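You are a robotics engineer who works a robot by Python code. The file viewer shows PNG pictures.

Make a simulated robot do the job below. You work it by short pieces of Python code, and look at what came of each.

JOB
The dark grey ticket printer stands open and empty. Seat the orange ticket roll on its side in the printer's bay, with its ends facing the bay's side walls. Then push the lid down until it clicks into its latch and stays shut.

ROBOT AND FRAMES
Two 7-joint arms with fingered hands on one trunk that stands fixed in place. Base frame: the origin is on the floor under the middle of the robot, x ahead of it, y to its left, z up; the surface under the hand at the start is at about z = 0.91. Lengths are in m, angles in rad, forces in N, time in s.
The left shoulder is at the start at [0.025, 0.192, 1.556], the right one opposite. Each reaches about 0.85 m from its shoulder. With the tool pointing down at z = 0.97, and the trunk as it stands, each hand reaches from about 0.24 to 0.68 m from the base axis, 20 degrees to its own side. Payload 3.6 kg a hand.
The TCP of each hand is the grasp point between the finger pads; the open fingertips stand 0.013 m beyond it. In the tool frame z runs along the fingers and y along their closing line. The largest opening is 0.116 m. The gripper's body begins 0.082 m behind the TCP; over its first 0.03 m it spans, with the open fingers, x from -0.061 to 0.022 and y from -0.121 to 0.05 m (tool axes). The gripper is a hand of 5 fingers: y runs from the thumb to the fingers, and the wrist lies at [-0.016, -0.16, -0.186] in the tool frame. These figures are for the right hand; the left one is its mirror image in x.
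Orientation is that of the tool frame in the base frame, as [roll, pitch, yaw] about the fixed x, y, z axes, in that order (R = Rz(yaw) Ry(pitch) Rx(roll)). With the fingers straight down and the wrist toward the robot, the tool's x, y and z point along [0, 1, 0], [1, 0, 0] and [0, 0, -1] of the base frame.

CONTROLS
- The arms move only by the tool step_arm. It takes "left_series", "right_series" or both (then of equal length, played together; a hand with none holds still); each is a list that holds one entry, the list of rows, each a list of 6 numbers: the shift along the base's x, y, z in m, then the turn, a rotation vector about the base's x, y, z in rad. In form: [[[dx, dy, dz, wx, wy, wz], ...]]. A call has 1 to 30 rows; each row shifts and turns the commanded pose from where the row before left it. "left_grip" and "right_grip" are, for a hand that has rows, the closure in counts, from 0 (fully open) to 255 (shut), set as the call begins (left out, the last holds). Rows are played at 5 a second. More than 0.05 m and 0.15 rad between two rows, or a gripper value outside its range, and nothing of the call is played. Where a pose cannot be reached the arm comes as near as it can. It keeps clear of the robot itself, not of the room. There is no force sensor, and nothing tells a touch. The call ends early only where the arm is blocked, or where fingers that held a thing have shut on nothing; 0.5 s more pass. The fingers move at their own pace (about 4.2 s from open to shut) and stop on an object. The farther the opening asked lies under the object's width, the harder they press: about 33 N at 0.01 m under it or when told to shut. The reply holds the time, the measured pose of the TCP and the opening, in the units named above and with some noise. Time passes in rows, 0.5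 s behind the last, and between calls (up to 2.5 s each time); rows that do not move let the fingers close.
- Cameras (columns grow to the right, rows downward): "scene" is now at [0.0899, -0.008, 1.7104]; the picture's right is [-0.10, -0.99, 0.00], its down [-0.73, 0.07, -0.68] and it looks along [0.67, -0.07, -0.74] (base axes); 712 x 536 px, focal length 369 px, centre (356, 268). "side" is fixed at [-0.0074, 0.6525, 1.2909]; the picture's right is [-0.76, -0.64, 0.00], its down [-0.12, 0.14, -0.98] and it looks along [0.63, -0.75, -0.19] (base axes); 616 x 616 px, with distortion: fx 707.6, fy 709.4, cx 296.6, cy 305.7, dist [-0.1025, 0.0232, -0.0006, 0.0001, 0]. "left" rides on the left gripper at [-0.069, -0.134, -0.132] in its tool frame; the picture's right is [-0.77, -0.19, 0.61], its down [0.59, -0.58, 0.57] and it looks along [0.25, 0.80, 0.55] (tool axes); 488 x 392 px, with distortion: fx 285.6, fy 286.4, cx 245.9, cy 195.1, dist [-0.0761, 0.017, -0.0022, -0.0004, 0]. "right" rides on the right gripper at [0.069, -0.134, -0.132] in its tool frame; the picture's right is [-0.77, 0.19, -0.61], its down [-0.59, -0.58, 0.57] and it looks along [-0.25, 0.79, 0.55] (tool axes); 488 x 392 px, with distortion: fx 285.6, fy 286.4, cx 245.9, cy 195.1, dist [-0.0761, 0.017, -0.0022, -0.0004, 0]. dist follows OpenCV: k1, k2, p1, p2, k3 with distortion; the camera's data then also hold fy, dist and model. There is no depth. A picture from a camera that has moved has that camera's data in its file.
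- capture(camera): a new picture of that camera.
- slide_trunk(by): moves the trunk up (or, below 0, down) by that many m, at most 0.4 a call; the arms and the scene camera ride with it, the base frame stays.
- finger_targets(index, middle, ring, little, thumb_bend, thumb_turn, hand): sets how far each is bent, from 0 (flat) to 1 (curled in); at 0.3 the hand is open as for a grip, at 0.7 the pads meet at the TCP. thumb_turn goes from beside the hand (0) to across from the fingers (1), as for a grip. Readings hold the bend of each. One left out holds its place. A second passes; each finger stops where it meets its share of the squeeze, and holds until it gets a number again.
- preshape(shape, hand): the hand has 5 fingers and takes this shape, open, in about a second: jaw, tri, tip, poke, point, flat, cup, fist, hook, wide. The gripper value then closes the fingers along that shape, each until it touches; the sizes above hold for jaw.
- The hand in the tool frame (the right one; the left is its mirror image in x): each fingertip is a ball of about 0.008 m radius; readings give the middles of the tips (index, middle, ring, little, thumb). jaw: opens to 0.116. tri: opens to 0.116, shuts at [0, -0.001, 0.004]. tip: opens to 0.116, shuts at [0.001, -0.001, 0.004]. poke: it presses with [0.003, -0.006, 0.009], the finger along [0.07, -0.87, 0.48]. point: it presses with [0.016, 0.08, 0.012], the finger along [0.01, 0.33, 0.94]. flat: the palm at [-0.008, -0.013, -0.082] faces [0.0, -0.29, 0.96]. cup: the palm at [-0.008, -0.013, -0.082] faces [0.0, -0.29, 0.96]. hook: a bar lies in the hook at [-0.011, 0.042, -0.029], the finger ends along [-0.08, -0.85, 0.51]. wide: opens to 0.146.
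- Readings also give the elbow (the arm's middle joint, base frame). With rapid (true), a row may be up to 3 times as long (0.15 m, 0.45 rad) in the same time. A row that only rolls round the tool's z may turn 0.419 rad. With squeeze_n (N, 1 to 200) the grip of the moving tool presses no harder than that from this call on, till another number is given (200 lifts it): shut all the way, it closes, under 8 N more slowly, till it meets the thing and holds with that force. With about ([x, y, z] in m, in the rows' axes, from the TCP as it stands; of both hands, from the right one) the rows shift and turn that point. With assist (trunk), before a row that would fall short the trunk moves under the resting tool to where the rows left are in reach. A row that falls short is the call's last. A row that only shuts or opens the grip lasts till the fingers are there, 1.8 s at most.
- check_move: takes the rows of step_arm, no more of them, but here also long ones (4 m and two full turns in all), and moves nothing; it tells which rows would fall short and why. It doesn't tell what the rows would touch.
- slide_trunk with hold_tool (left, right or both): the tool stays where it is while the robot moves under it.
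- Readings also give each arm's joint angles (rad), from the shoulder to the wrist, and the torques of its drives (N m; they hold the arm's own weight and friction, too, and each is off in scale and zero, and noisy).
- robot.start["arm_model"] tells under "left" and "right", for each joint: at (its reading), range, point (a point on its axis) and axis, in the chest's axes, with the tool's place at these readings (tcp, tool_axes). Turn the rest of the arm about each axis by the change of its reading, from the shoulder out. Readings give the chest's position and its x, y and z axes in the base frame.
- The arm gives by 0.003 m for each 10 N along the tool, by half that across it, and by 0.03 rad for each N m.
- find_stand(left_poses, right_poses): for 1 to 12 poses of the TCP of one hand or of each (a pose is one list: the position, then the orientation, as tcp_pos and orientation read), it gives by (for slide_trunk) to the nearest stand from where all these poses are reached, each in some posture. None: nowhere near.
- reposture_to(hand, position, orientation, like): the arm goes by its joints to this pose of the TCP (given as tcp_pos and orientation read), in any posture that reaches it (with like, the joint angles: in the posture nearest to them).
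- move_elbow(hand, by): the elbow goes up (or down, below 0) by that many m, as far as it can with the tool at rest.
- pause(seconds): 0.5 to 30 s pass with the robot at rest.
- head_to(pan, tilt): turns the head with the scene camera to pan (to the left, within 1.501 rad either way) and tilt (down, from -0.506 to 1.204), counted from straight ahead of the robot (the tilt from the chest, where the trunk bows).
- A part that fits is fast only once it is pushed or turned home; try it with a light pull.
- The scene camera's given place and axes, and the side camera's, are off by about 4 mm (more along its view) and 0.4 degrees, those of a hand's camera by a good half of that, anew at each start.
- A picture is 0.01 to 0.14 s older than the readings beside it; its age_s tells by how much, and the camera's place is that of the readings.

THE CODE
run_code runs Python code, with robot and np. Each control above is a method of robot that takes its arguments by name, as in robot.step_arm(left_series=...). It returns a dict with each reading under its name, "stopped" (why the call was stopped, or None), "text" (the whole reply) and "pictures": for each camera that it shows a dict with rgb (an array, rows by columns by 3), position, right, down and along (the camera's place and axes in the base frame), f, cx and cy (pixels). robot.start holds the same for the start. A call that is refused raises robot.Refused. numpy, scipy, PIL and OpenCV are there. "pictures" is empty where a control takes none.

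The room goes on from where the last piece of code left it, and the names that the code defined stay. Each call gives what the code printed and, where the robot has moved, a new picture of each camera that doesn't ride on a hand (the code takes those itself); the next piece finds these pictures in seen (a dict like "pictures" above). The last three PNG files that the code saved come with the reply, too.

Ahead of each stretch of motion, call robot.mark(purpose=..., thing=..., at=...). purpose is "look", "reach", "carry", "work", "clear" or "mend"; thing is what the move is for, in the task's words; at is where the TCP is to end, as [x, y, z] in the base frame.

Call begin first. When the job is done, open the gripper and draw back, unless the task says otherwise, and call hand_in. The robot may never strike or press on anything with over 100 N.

Request:
begin()

```text
The code runs in /workdir/runs/start0.
time_s: 0.0
left_tcp_pos: [0.4646, 0.1922, 1.2965]
left_orientation: [3.141, -0.001, 1.572]
left_gripper_width: 0.1159
left_shape: jaw
left_bend: [0.3, 0.3, 0.3, 0.3, 0.3, 0.98]
left_fingertips: [[-0.0088, 0.0657, 0.0054], [0.01, 0.0659, 0.0054], [0.0284, 0.0669, -0.0005], [0.0438, 0.066, -0.0202], [0.0004, -0.0669, 0.0043]]
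left_joint angles: [0.241, 0.548, -0.161, 2.337, 0.297, -1.625, 0.529]
left_joint torques: [10.23, 4.91, 4.51, 5.07, -0.75, 1.17, 0.0]
left_elbow: [0.1251, 0.3463, 1.303]
right_tcp_pos: [0.561, -0.2081, 1.2946]
right_orientation: [-3.142, 0.0, 1.569]
right_gripper_width: 0.1159
right_shape: jaw
right_bend: [0.3, 0.3, 0.3, 0.3, 0.3, 0.98]
right_fingertips: [[0.0089, 0.0658, 0.0049], [-0.0105, 0.0662, 0.0048], [-0.0276, 0.0657, -0.0001], [-0.0435, 0.0661, -0.0199], [0.0006, -0.0672, 0.0044]]
right_joint angles: [0.421, 0.337, 0.002, 1.967, 0.234, -1.525, 0.23]
right_joint torques: [9.74, 2.58, 4.08, 3.51, -0.37, 1.55, 0.26]
right_elbow: [0.1838, -0.2832, 1.2983]
trunk travel left (down, up): [-0.748, 0.014]
chest position: [0.0008, -0.0002, 1.5547]
chest axes: [[1.0, 0.0, 0.0002], [0.0, 1.0, 0.0], [-0.0002, 0.0, 1.0]]
head pan, tilt: [-0.101, 0.829]
at 0 s; pictures: scene, side
```

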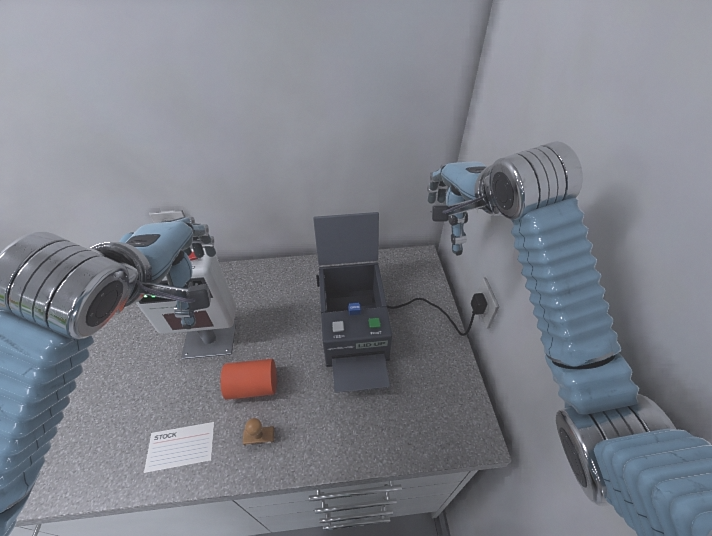

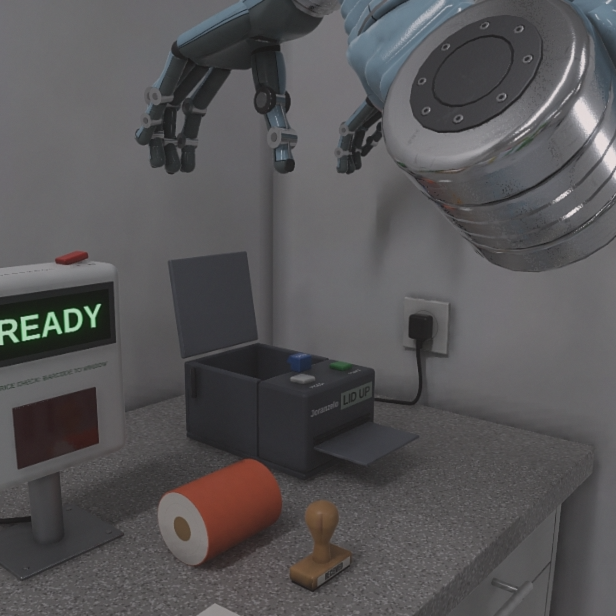

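```python
from PIL import Image
import cv2, json
S=robot.start
print(S.keys())
for k,p in S['pictures'].items():
    print(k,{a:(b if a!='rgb' else b.shape) for a,b in p.items()})
print(json.dumps(S['arm_model'],default=lambda o:o.tolist()))
def save(img,name,box=None,sc=1):
    im=Image.fromarray(np.asarray(img).astype(np.uint8))
    if box: im=im.crop(box)
    im=im.resize((int(im.width*sc),int(im.height*sc)),Image.BICUBIC)
    im.save(name)
P0=S['pictures']
save(P0['scene']['rgb'],'a.png',(200,195,420,455),4)
l=robot.capture(camera='left'); r=robot.capture(camera='right')
print(l.keys())
print(l['text'])
L0=l['pictures']['left'];R0=r['pictures']['right']
save(np.hstack([L0['rgb'],R0['rgb']]),'b.png',None,1.5)
save(P0['side']['rgb'],'c.png',(140,230,440,610),3)
```

```text
dict_keys(['stopped', 'text', 'time_s', 'left_tcp_pos', 'left_orientation', 'left_gripper_width', 'left_shape', 'left_bend', 'left_fingertips', 'left_joint angles', 'left_joint torques', 'left_elbow', 'right_tcp_pos', 'right_orientation', 'right_gripper_width', 'right_shape', 'right_bend', 'right_fingertips', 'right_joint angles', 'right_joint torques', 'right_elbow', 'trunk travel left (down, up)', 'chest position', 'chest axes', 'head pan, tilt', 'pictures', 'arm_model'])
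scene {'position': array([ 0.0899, -0.008 ,  1.7104]), 'right': array([-0.1007, -0.9949,  0.    ]), 'down': array([-0.734 ,  0.0742, -0.6751]), 'along': array([ 0.6716, -0.068 , -0.7378]), 'f': 369.3, 'cx': 356.0, 'cy': 268.0, 'age_s': 0.028, 'rgb': (536, 712, 3)}
right {'position': array([ 0.4273, -0.1398,  1.4259]), 'right': array([ 0.1859, -0.7694,  0.6112]), 'down': array([-0.577 , -0.589 , -0.5659]), 'along': array([ 0.7953, -0.2475, -0.5534]), 'f': 285.6, 'cx': 245.9, 'cy': 195.1, 'fy': 286.4, 'dist': array([-0.0761,  0.017 , -0.0022, -0.0004,  0.    ]), 'model': 'radial', 'age_s': 0.029, 'rgb': (392, 488, 3)}
left {'position': array([0.3307, 0.1227, 1.4288]), 'right': array([-0.1872, -0.7684, -0.612 ]), 'down': array([-0.5773,  0.5901, -0.5643]), 'along': array([ 0.7948,  0.2476, -0.554 ]), 'f': 285.6, 'cx': 245.9, 'cy': 195.1, 'fy': 286.4, 'dist': array([-0.0761,  0.017 , -0.0022, -0.0004,  0.    ]), 'model': 'radial', 'age_s': 0.026, 'rgb': (392, 488, 3)}
side {'position': array([-0.0074,  0.6525,  1.2909]), 'right': array([-0.7644, -0.6447,  0.    ]), 'down': array([-0.1223,  0.145 , -0.9819]), 'along': array([ 0.633 , -0.7505, -0.1897]), 'f': 707.6, 'cx': 296.6, 'cy': 305.7, 'fy': 709.4, 'dist': array([-1.025e-01,  2.320e-02, -6.000e-04,  1.000e-04,  0.000e+00]), 'model': 'radial', 'age_s': 0.062, 'rgb': (616, 616, 3)}
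{"left": {"at": [0.24016, 0.54821, -0.1604, 2.33717, 0.29671, -1.62403, 0.52918], "range": [[-1.15192, 2.96706], [-0.40143, 2.56563], [-2.56563, 2.56563], [0.03491, 2.51327], [-2.86234, 2.86234], [-2.00713, 2.00713], [-3.00197, 3.00197]], "point": [[0.0196, 0.1245, 0.0001], [0.0244, 0.1924, 0.0007], [0.046, 0.2404, -0.0767], [0.1246, 0.3464, -0.2531], [0.1986, 0.3066, -0.2053], [0.3038, 0.2078, -0.0729], [0.3447, 0.2078, -0.1097]], "axis": [[0.0001, -0.9553, -0.2955], [0.9712, -0.0703, 0.2275], [-0.2308, -0.5129, 0.8269], [-0.0974, -0.8334, -0.5441], [-0.5374, 0.5042, -0.676], [-0.338, -0.8632, -0.3751], [-0.743, 0.0, 0.6693]], "slides": [false, false, false, false, false, false, false], "tcp": [0.4639, 0.1916, -0.2593], "tool_axes": [[0.0, 1.0, 0.0], [1.0, 0.0, -0.0003], [-0.0003, 0.0, -1.0]]}, "right": {"at": [0.4201, 0.33685, 0.00175, 1.96734, 0.23335, -1.52629, 0.23108], "range": [[-1.15192, 2.96706], [-0.40143, 2.56563], [-2.56563, 2.56563], [0.03491, 2.51327], [-2.86234, 2.86234], [-2.00713, 2.00713], [-3.00197, 3.00197]], "point": [[0.0196, -0.1246, 0.0001], [0.0278, -0.1921, 0.0018], [0.066, -0.2207, -0.0788], [0.1817, -0.2838, -0.2554], [0.266, -0.2697, -0.2103], [0.4001, -0.2252, -0.0747], [0.4409, -0.2252, -0.1115]], "axis": [[-0.0001, -0.9553, 0.2955], [-0.913, -0.1205, -0.3898], [0.4078, -0.3049, -0.8607], [-0.0167, -0.945, 0.3268], [0.6846, 0.2274, 0.6926], [0.1522, -0.9738, 0.1693], [0.7427, -0.0004, -0.6697]], "slides": [false, false, false, false, false, false, false], "tcp": [0.5601, -0.209, -0.2611], "tool_axes": [[0.0012, 1.0, 0.0008], [1.0, -0.0012, -0.0007], [-0.0007, 0.0008, -1.0]]}}
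dict_keys(['stopped', 'text', 'taken', 'pictures'])
taken
at 0 s; pictures: a.png, b.png, c.png
```

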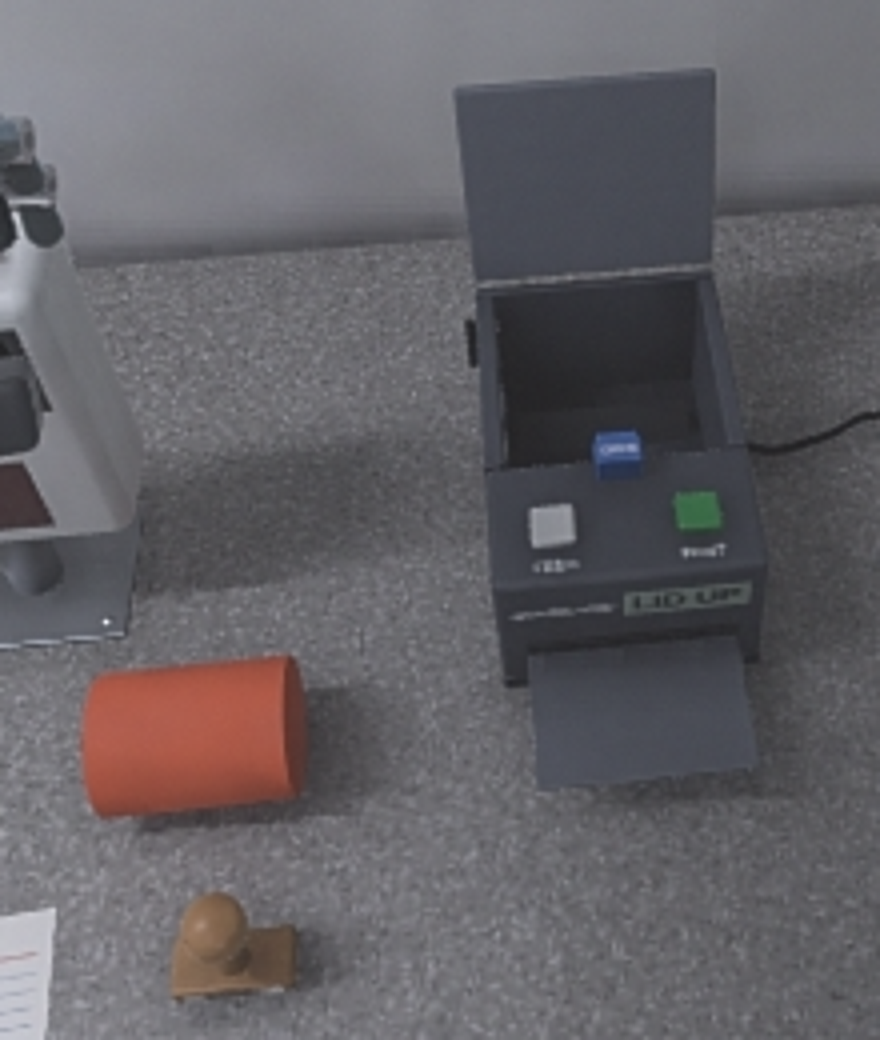

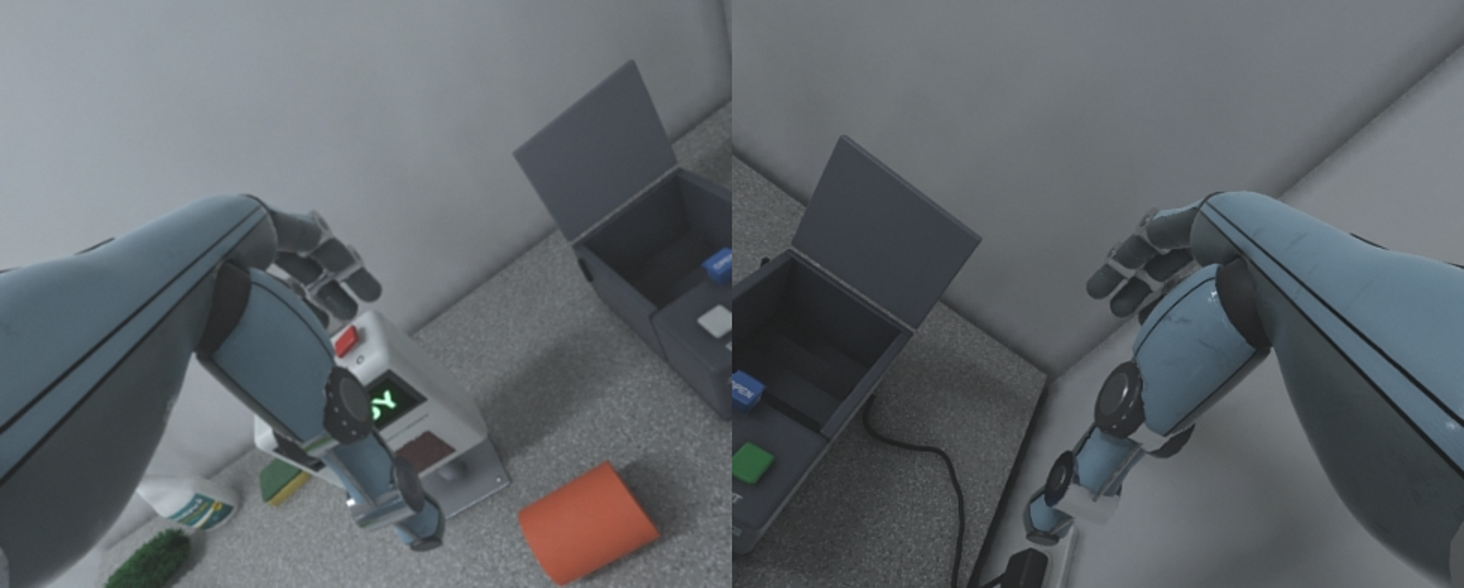

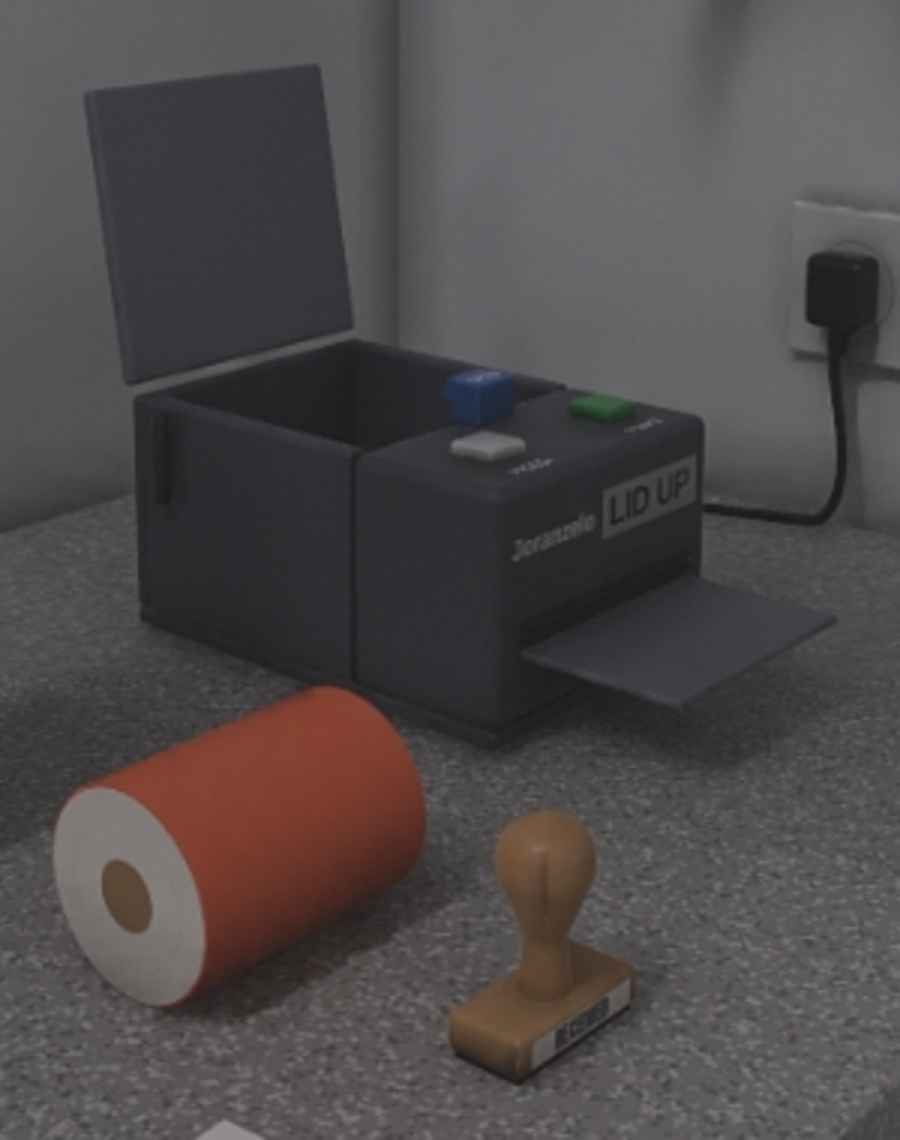

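```python
from PIL import ImageDraw
def grab(cam,n=6):
    ps=[robot.capture(camera=cam)['pictures'][cam] for i in range(n)]
    p=dict(ps[-1]); p['rgb']=np.mean([q['rgb'].astype(float) for q in ps],0)
    for k in ['position','right','down','along']: p[k]=np.mean([q[k] for q in ps],0)
    return p
def KD(p):
    K=np.array([[p['f'],0,p['cx']],[0,p.get('fy',p['f']),p['cy']],[0,0,1.]])
    return K,np.array(p.get('dist',np.zeros(5)),float)
def Rc(p):
    M=np.array([p['right'],p['down'],p['along']],float)
    u,s,v=np.linalg.svd(M); return u@v
def proj(p,X):
    X=np.atleast_2d(np.array(X,float)); K,D=KD(p)
    Y=(X-p['position'])@Rc(p).T
    return cv2.projectPoints(Y,np.zeros(3),np.zeros(3),K,D)[0][:,0]
def ray(p,uv):
    K,D=KD(p); q=cv2.undistortPoints(np.array([[uv]],float),K,D)[0,0]
    d=Rc(p).T@np.array([q[0],q[1],1]); return d/np.linalg.norm(d)
def onz(p,uv,z):
    d=ray(p,uv); return p['position']+d*(z-p['position'][2])/d[2]
def tri(obs):
    A=np.zeros((3,3));b=np.zeros(3)
    for p,uv in obs:
        d=ray(p,uv);M=np.eye(3)-np.outer(d,d);A+=M;b+=M@p['position']
    X=np.linalg.solve(A,b)
    return X,[np.round(proj(p,X)[0]-uv,1) for p,uv in obs]
def view(p,name,box,sc,gain=1.0,gamma=1.0,pts=None,lines=None,step=10,grid=True):
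    a=np.clip(255*(np.clip(p['rgb']*gain/255,0,1))**gamma,0,255).astype(np.uint8)
    im=Image.fromarray(a).crop(box); im=im.resize((int(im.width*sc),int(im.height*sc)),Image.BICUBIC)
    d=ImageDraw.Draw(im)
    f=lambda u:((u[0]-box[0]+.5)*sc,(u[1]-box[1]+.5)*sc)
    if grid:
        for x in range((box[0]//step+1)*step,box[2],step):
            X=f((x,0))[0]; d.line([(X,0),(X,6)],fill='yellow'); d.text((X-8,7),str(x),fill='yellow')
        for y in range((box[1]//step+1)*step,box[3],step):
            Y=f((0,y))[1]; d.line([(0,Y),(6,Y)],fill='yellow'); d.text((8,Y-5),str(y),fill='yellow')
    if lines is not None:
        for Ln in lines:
            d.line([f(u) for u in proj(p,Ln)],fill=(0,255,0))
    if pts is not None:
        for u in proj(p,pts):
            x,y=f(u); d.ellipse([x-2,y-2,x+2,y+2],outline=(0,255,255))
    im.save(name)
C={c:grab(c) for c in ['scene','side','left','right']}
view(C['scene'],'a.png',(300,200,410,400),6,gain=1.8)
view(C['side'],'b.png',(160,240,430,490),4,gain=2.2)
view(C['right'],'c.png',(0,80,180,380),4,gain=2.2)
```

```text
at 0 s; pictures: a.png, b.png, c.png
```

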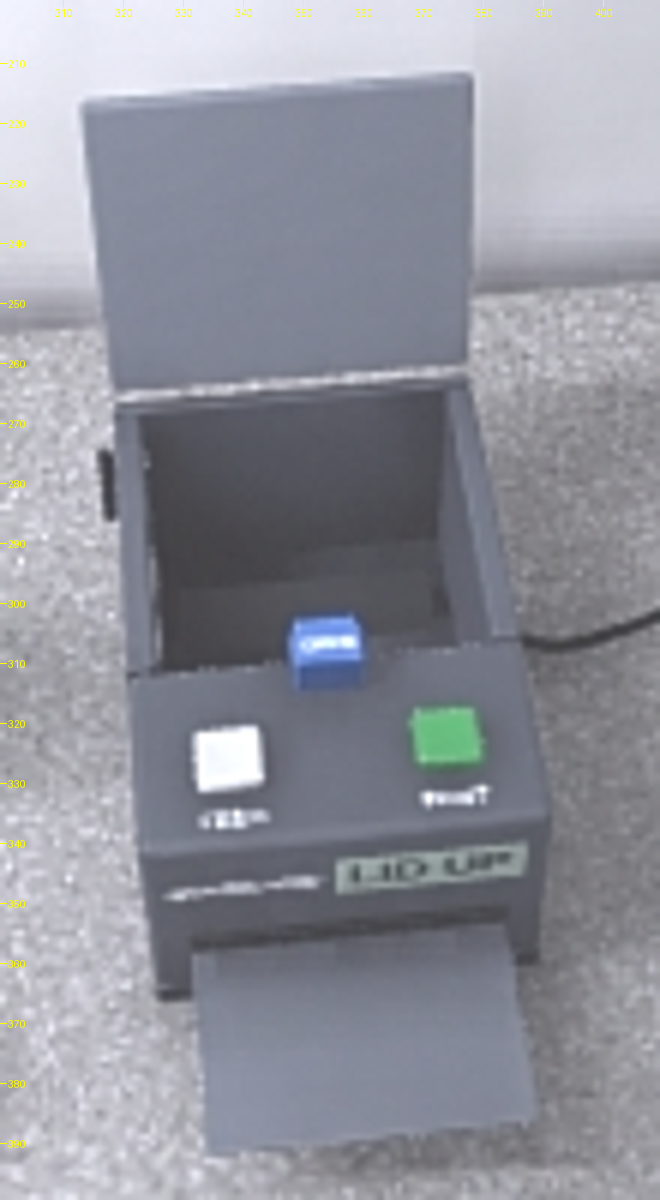

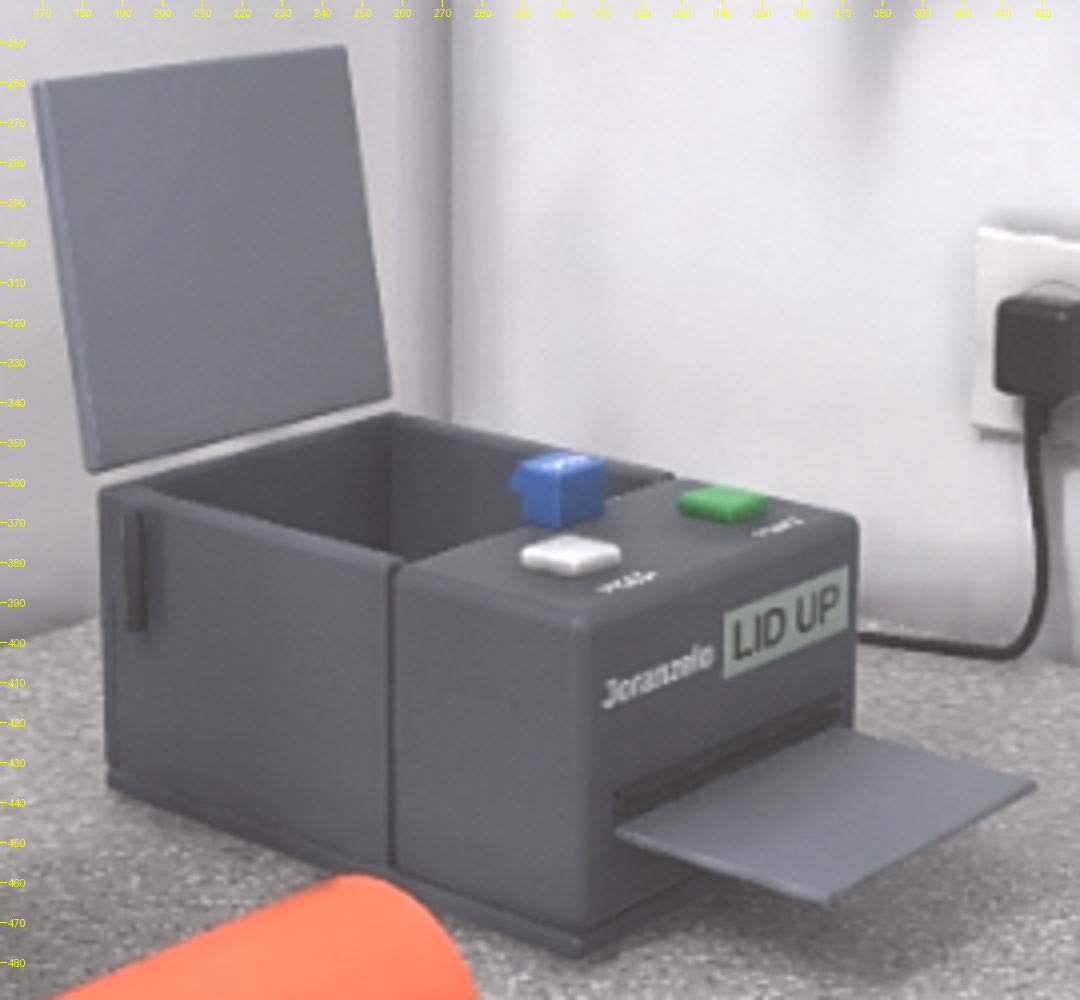

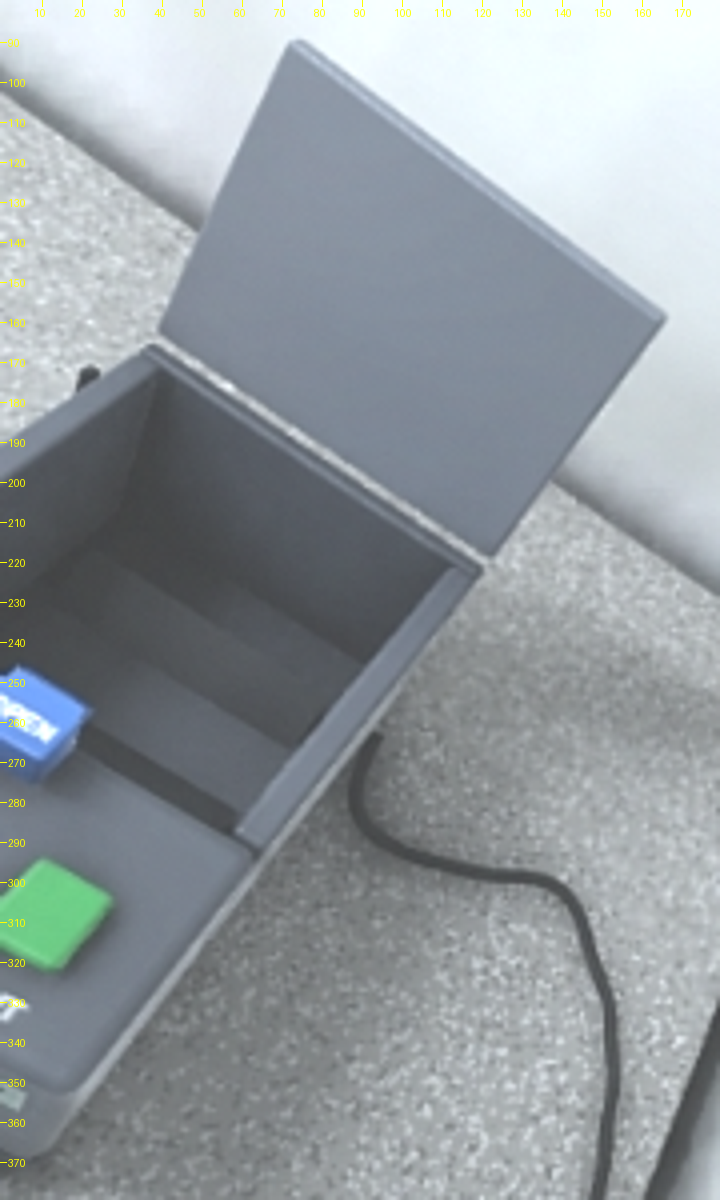

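```python
view(C['left'],'a.png',(330,30,488,392),4,gain=1.8)
view(C['side'],'b.png',(140,440,370,600),5,gain=1.8)
view(C['scene'],'c.png',(170,330,300,460),8,gain=1.5)
```

```text
at 0 s; pictures: a.png, b.png, c.png
```

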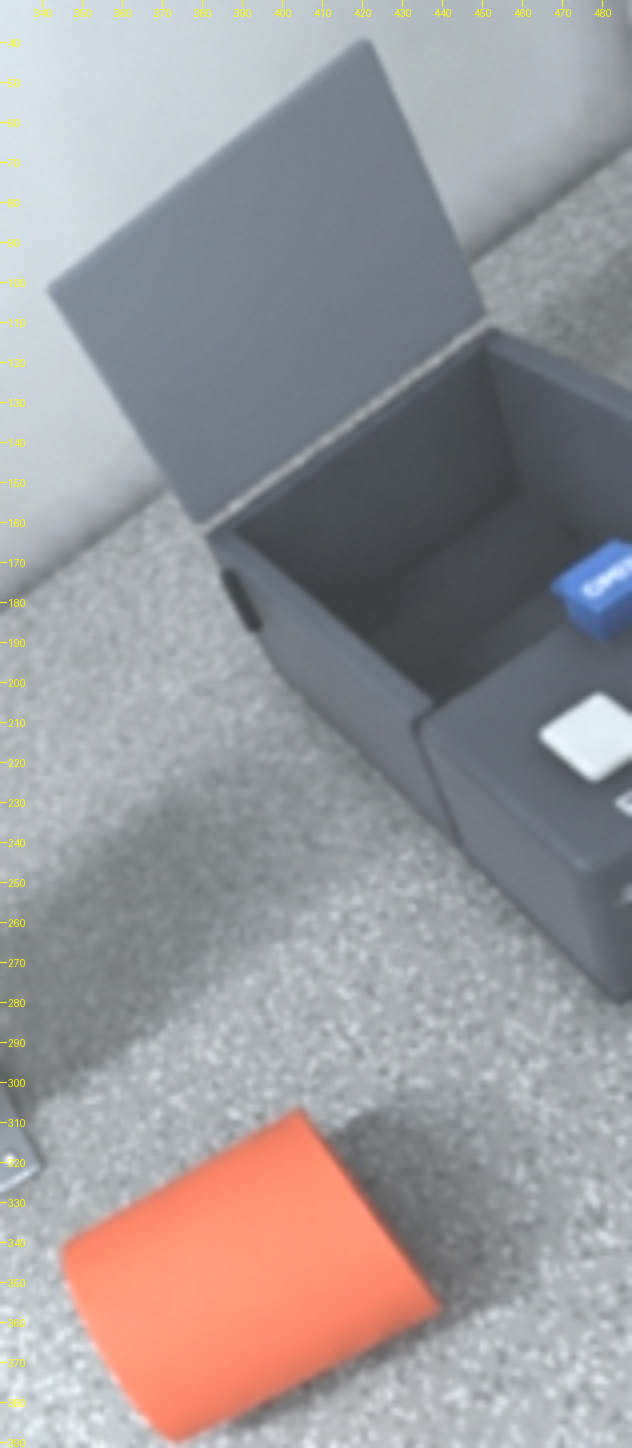

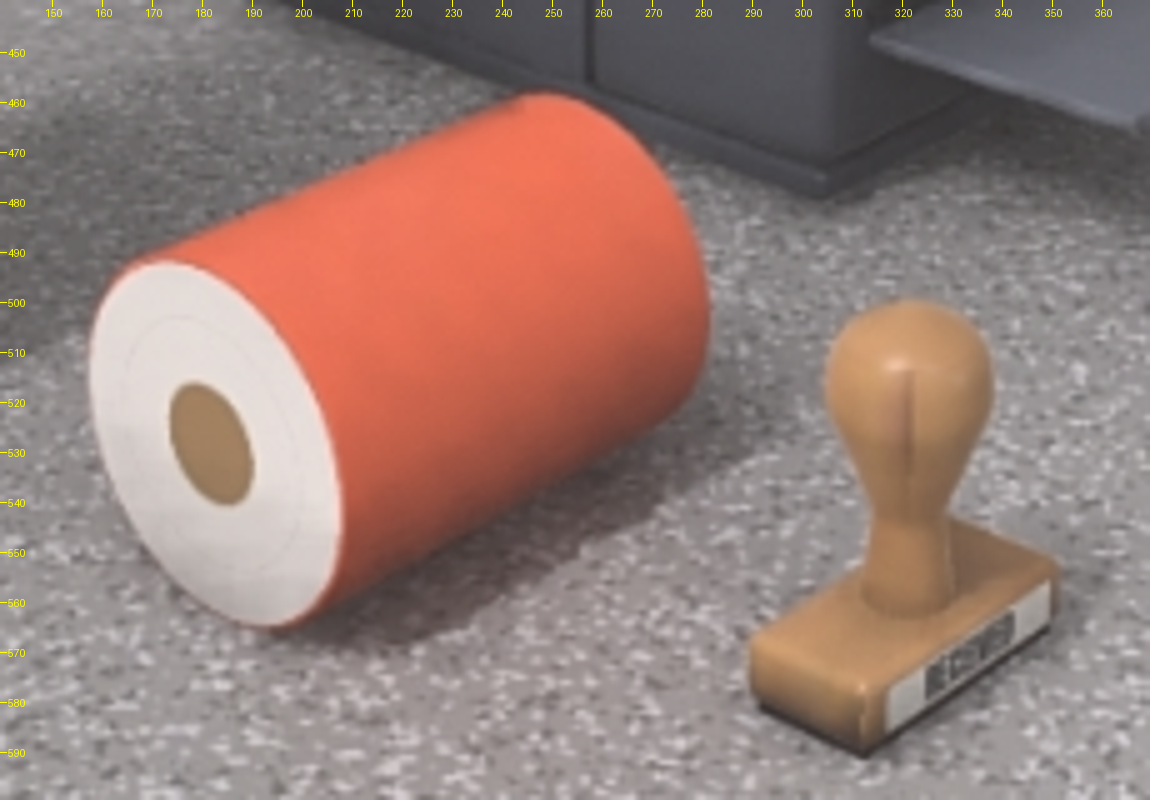

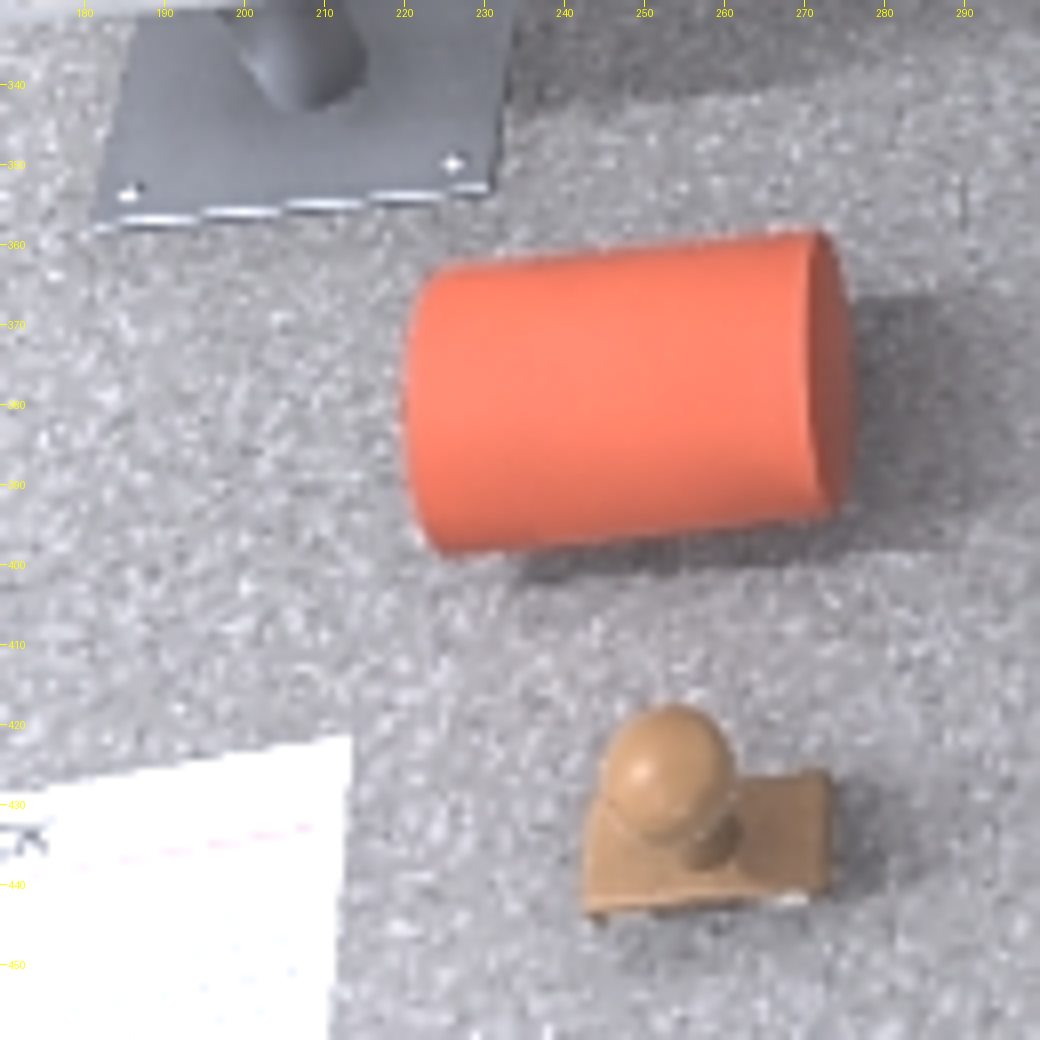

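```python
from scipy.optimize import least_squares
from scipy.spatial.transform import Rotation as Ro
np.set_printoptions(precision=4,suppress=True,linewidth=160)
O={
'lTL':dict(scene=(313.2,216.5),side=(168.8,260.3),right=(73.3,89.5),left=(341.3,101.8)),
'lTR':dict(scene=(378.2,211.7),side=(245.5,250.8),right=(166.3,158.8),left=(421.5,38.8)),
'lBL':dict(scene=(318.5,264.7),side=(182.5,357.5),right=(39,162.3),left=(379.5,161)),
'lBR':dict(scene=(377.3,260.2),side=(257.3,338.5),right=(122,219),left=(451.3,108)),
'bBL':dict(scene=(318.8,266.8),side=(184.5,362),right=(37,165.3),left=(381,163.5)),
'bBR':dict(scene=(377.3,262.5),side=(257.5,342.3),right=(120.5,222),left=(452.5,110.8)),
'sL':dict(scene=(320.8,312.2),side=(258.3,381.5),left=(433.8,210)),
'sR':dict(scene=(386.3,305.8),side=(327.5,358),right=(64.5,293.3)),
'tFL':dict(scene=(334.2,392.2),side=(366.5,464.8)),
'tFR':dict(scene=(389,386),side=(418.5,435.8)),
'white':dict(scene=(337.5,325.3),side=(302.3,376.8),left=(478.3,213.3)),
'green':dict(scene=(374,321.7),side=(340.5,363.5),right=(11.5,307)),
'blue':dict(scene=(354.2,306.5),side=(300.8,354.8)),
'footFL':dict(scene=(325.7,366.2),side=(304.5,479)),
'stampball':dict(scene=(253,426),side=(321.3,516)),
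}
X0={}
for k,o in O.items():
    X,e=tri([(C[c],np.array(u)) for c,u in o.items()]); X0[k]=X; print(k,X,e)
cams=list(C)
def adj(p,d):
    q=dict(p); R=Ro.from_rotvec(d[3:]).as_matrix(); q['position']=p['position']+d[:3]
    for k in ['right','down','along']: q[k]=R@p[k]
    return q
def res(v):
    r=[];cc={}
    for i,c in enumerate(cams):
        d=v[6*i:6*i+6]; s=1 if c in('scene','side') else .55
        cc[c]=adj(C[c],d); r+=list(d[:3]/(.003*s))+list(d[3:]/(.005*s))
    for j,(k,o) in enumerate(O.items()):
        X=v[24+3*j:27+3*j]
        for c,u in o.items(): r+=list((proj(cc[c],X)[0]-u)/.6)
    return np.array(r)
s=least_squares(res,np.r_[np.zeros(24),np.concatenate(list(X0.values()))])
print(s.cost,s.x[:24].reshape(4,6))
DC={c:s.x[6*i:6*i+6] for i,c in enumerate(cams)}
CA={c:adj(C[c],DC[c]) for c in cams}
XA={k:s.x[24+3*j:27+3*j] for j,k in enumerate(O)}
for k in XA: print(k,XA[k])
# roll
def outline(p,box,white=False):
    a=p['rgb']; m=((a[...,0]-a[...,2])>0.45*a[...,2])&(a[...,0]>1.45*a[...,1])
    mm=np.zeros_like(m); mm[box[1]:box[3],box[0]:box[2]]=1
    if white: m|=(a.mean(2)>100)&(np.arange(a.shape[1])[None]<210)
    m=(m&mm).astype(np.uint8); m=cv2.morphologyEx(m,cv2.MORPH_OPEN,np.ones((3,3),np.uint8)); m=cv2.morphologyEx(m,cv2.MORPH_CLOSE,np.ones((5,5),np.uint8))
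    cs,_=cv2.findContours(m,cv2.RETR_EXTERNAL,cv2.CHAIN_APPROX_NONE)
    return max(cs,key=cv2.contourArea)[:,0].astype(float)
OL={'scene':outline(C['scene'],(210,350,285,405)),'side':outline(C['side'],(155,450,285,570),True),'left':outline(C['left'],(335,295,450,392))}
def cyl(v,n=60):
    c=v[:3];a=np.array([-np.sin(v[3]),np.cos(v[3]),0]);b=np.array([np.cos(v[3]),np.sin(v[3]),0]);t=np.linspace(0,2*np.pi,n)
    ring=v[4]*(np.outer(np.cos(t),b)+np.outer(np.sin(t),[0,0,1]))
    return [c+ring+a*v[5]/2,c+ring-a*v[5]/2]
def rr(v,CC):
    r=[]
    for c,o in OL.items():
        h=cv2.convexHull(proj(CC[c],np.vstack(cyl(v))).astype(np.float32))
        r+=[cv2.pointPolygonTest(h,tuple(u),True)-.5 for u in o[::2]]
    return np.array(r)
for CC in (C,CA):
    f=least_squares(rr,[.48,.21,.945,0,.035,.1],args=(CC,),diff_step=None,loss='soft_l1',jac='3-point',x_scale=.01)
    print(f.x,np.std(f.fun))
roll=f.x
view(CA['side'],'b.png',(140,440,370,600),4,gain=1.8,lines=cyl(roll))
view(CA['scene'],'c.png',(170,330,300,460),6,gain=1.5,lines=cyl(roll))
```

```text
lTL [0.7527 0.0254 1.1664] [array([-0.9,  0.4]), array([0.1, 0.7]), array([ 0.6, -0.5]), array([ 0.8, -1.3])]
lTR [ 0.7517 -0.1241  1.1673] [array([-1.1,  1. ]), array([-0.7,  0.1]), array([1.1, 0.3]), array([ 0.8, -1.7])]
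lBL [0.7281 0.0252 1.0323] [array([-1.3,  0. ]), array([1.2, 0.6]), array([0.9, 0.6]), array([-0.1, -0.8])]
lBR [ 0.7271 -0.1234  1.0332] [array([-1.3,  0.3]), array([-0.2, -0. ]), array([1.2, 0.7]), array([ 0.8, -0.7])]
bBL [0.7255 0.0251 1.0268] [array([-1.3,  0.2]), array([0.6, 0.2]), array([1. , 0.8]), array([ 0.2, -0.8])]
bBR [ 0.726  -0.1236  1.0267] [array([-1.3,  0. ]), array([0.3, 0.3]), array([1. , 0.3]), array([ 0.9, -0.6])]
sL [0.5869 0.0233 1.0254] [array([-0.6, -0.1]), array([0. , 0.5]), array([ 0.9, -0.7])]
sR [ 0.5889 -0.1251  1.026 ] [array([-1.5,  0.1]), array([ 0.9, -0.1]), array([2.2, 0.5])]
tFL [0.4303 0.0047 0.9499] [array([-0.2, -0.4]), array([0.7, 0.3])]
tFR [ 0.4311 -0.1141  0.9505] [array([0., 0.]), array([-0., -0.])]
white [ 0.543  -0.0112  1.0319] [array([-1. ,  0.1]), array([-0.1,  0.7]), array([ 1.5, -1.5])]
green [ 0.5428 -0.0906  1.0343] [array([-1.3,  0.1]), array([-0.5, -0.7]), array([1.9, 2.3])]
blue [ 0.5799 -0.0533  1.0463] [array([-0.1, -0.2]), array([0.3, 0.2])]
footFL [0.5114 0.0213 0.9139] [array([-0.1, -0.2]), array([0.4, 0.3])]
stampball [0.3699 0.1669 0.969 ] [array([-0.3, -0.7]), array([1.3, 0.7])]
10.433457353175477 [[ 0.0006  0.0016 -0.0012  0.0049  0.0003 -0.0007]
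 [ 0.0008  0.0001 -0.0013 -0.0018  0.0047  0.0029]
 [-0.0003  0.0004  0.0004  0.0015 -0.0003  0.    ]
 [-0.0001 -0.0009  0.0004 -0.0013 -0.0005  0.0003]]
lTL [0.7561 0.0268 1.1632]
lTR [ 0.7552 -0.1236  1.164 ]
lBL [0.731  0.0269 1.0288]
lBR [ 0.7298 -0.1227  1.0297]
bBL [0.7281 0.0268 1.0234]
bBR [ 0.7289 -0.1229  1.0232]
sL [0.5876 0.0257 1.0235]
sR [ 0.5904 -0.1234  1.0227]
tFL [0.4295 0.0095 0.95  ]
tFR [ 0.4301 -0.109   0.9505]
white [ 0.5431 -0.0082  1.0307]
green [ 0.5444 -0.0889  1.0312]
blue [ 0.5798 -0.049   1.0448]
footFL [0.5101 0.0259 0.9137]
stampball [0.3691 0.1713 0.9694]
[0.4812 0.192  0.9505 0.0105 0.0377 0.1027] 1.1320174911815009
[0.4817 0.1937 0.9479 0.0125 0.0378 0.1029] 0.8273320437017821
at 0 s; pictures: b.png, c.png
```

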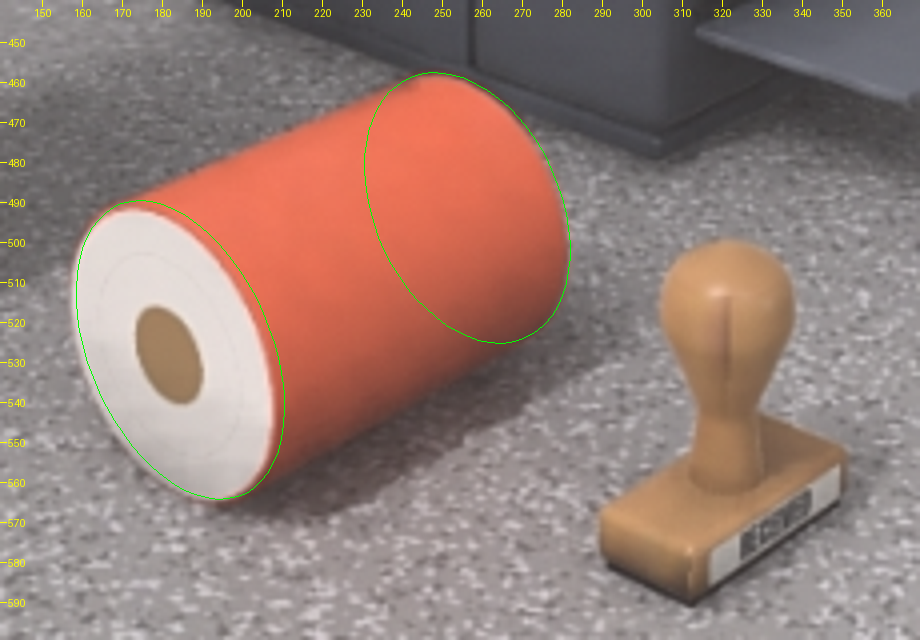

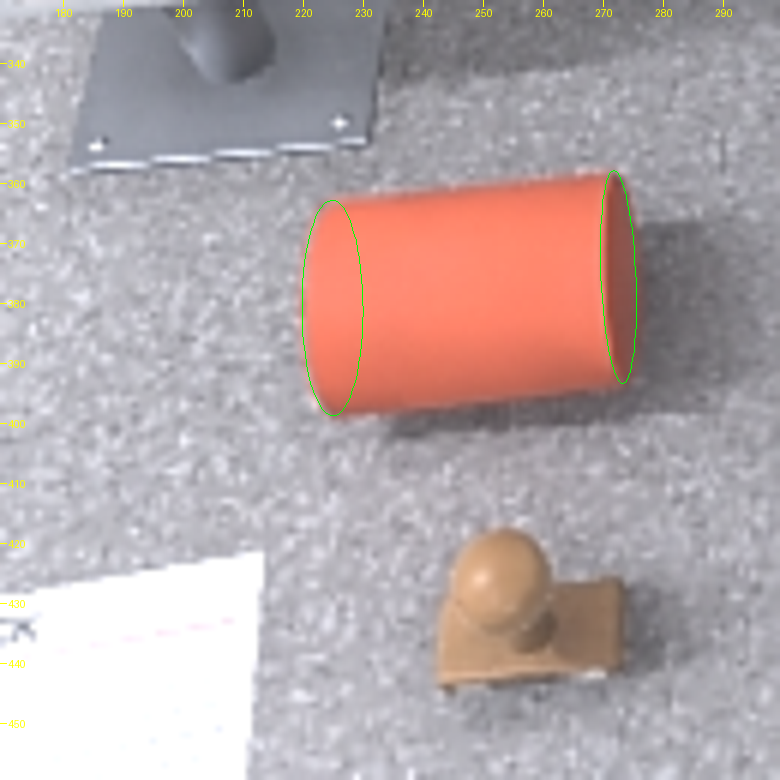

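```python
view(C['side'],'a.png',(120,0,400,190),5,gain=2.0)
view(C['side'],'b.png',(0,240,150,600),3,gain=1.6)
view(C['scene'],'c.png',(110,200,260,370),7,gain=1.2)
```

```text
at 0 s; pictures: a.png, b.png, c.png
```

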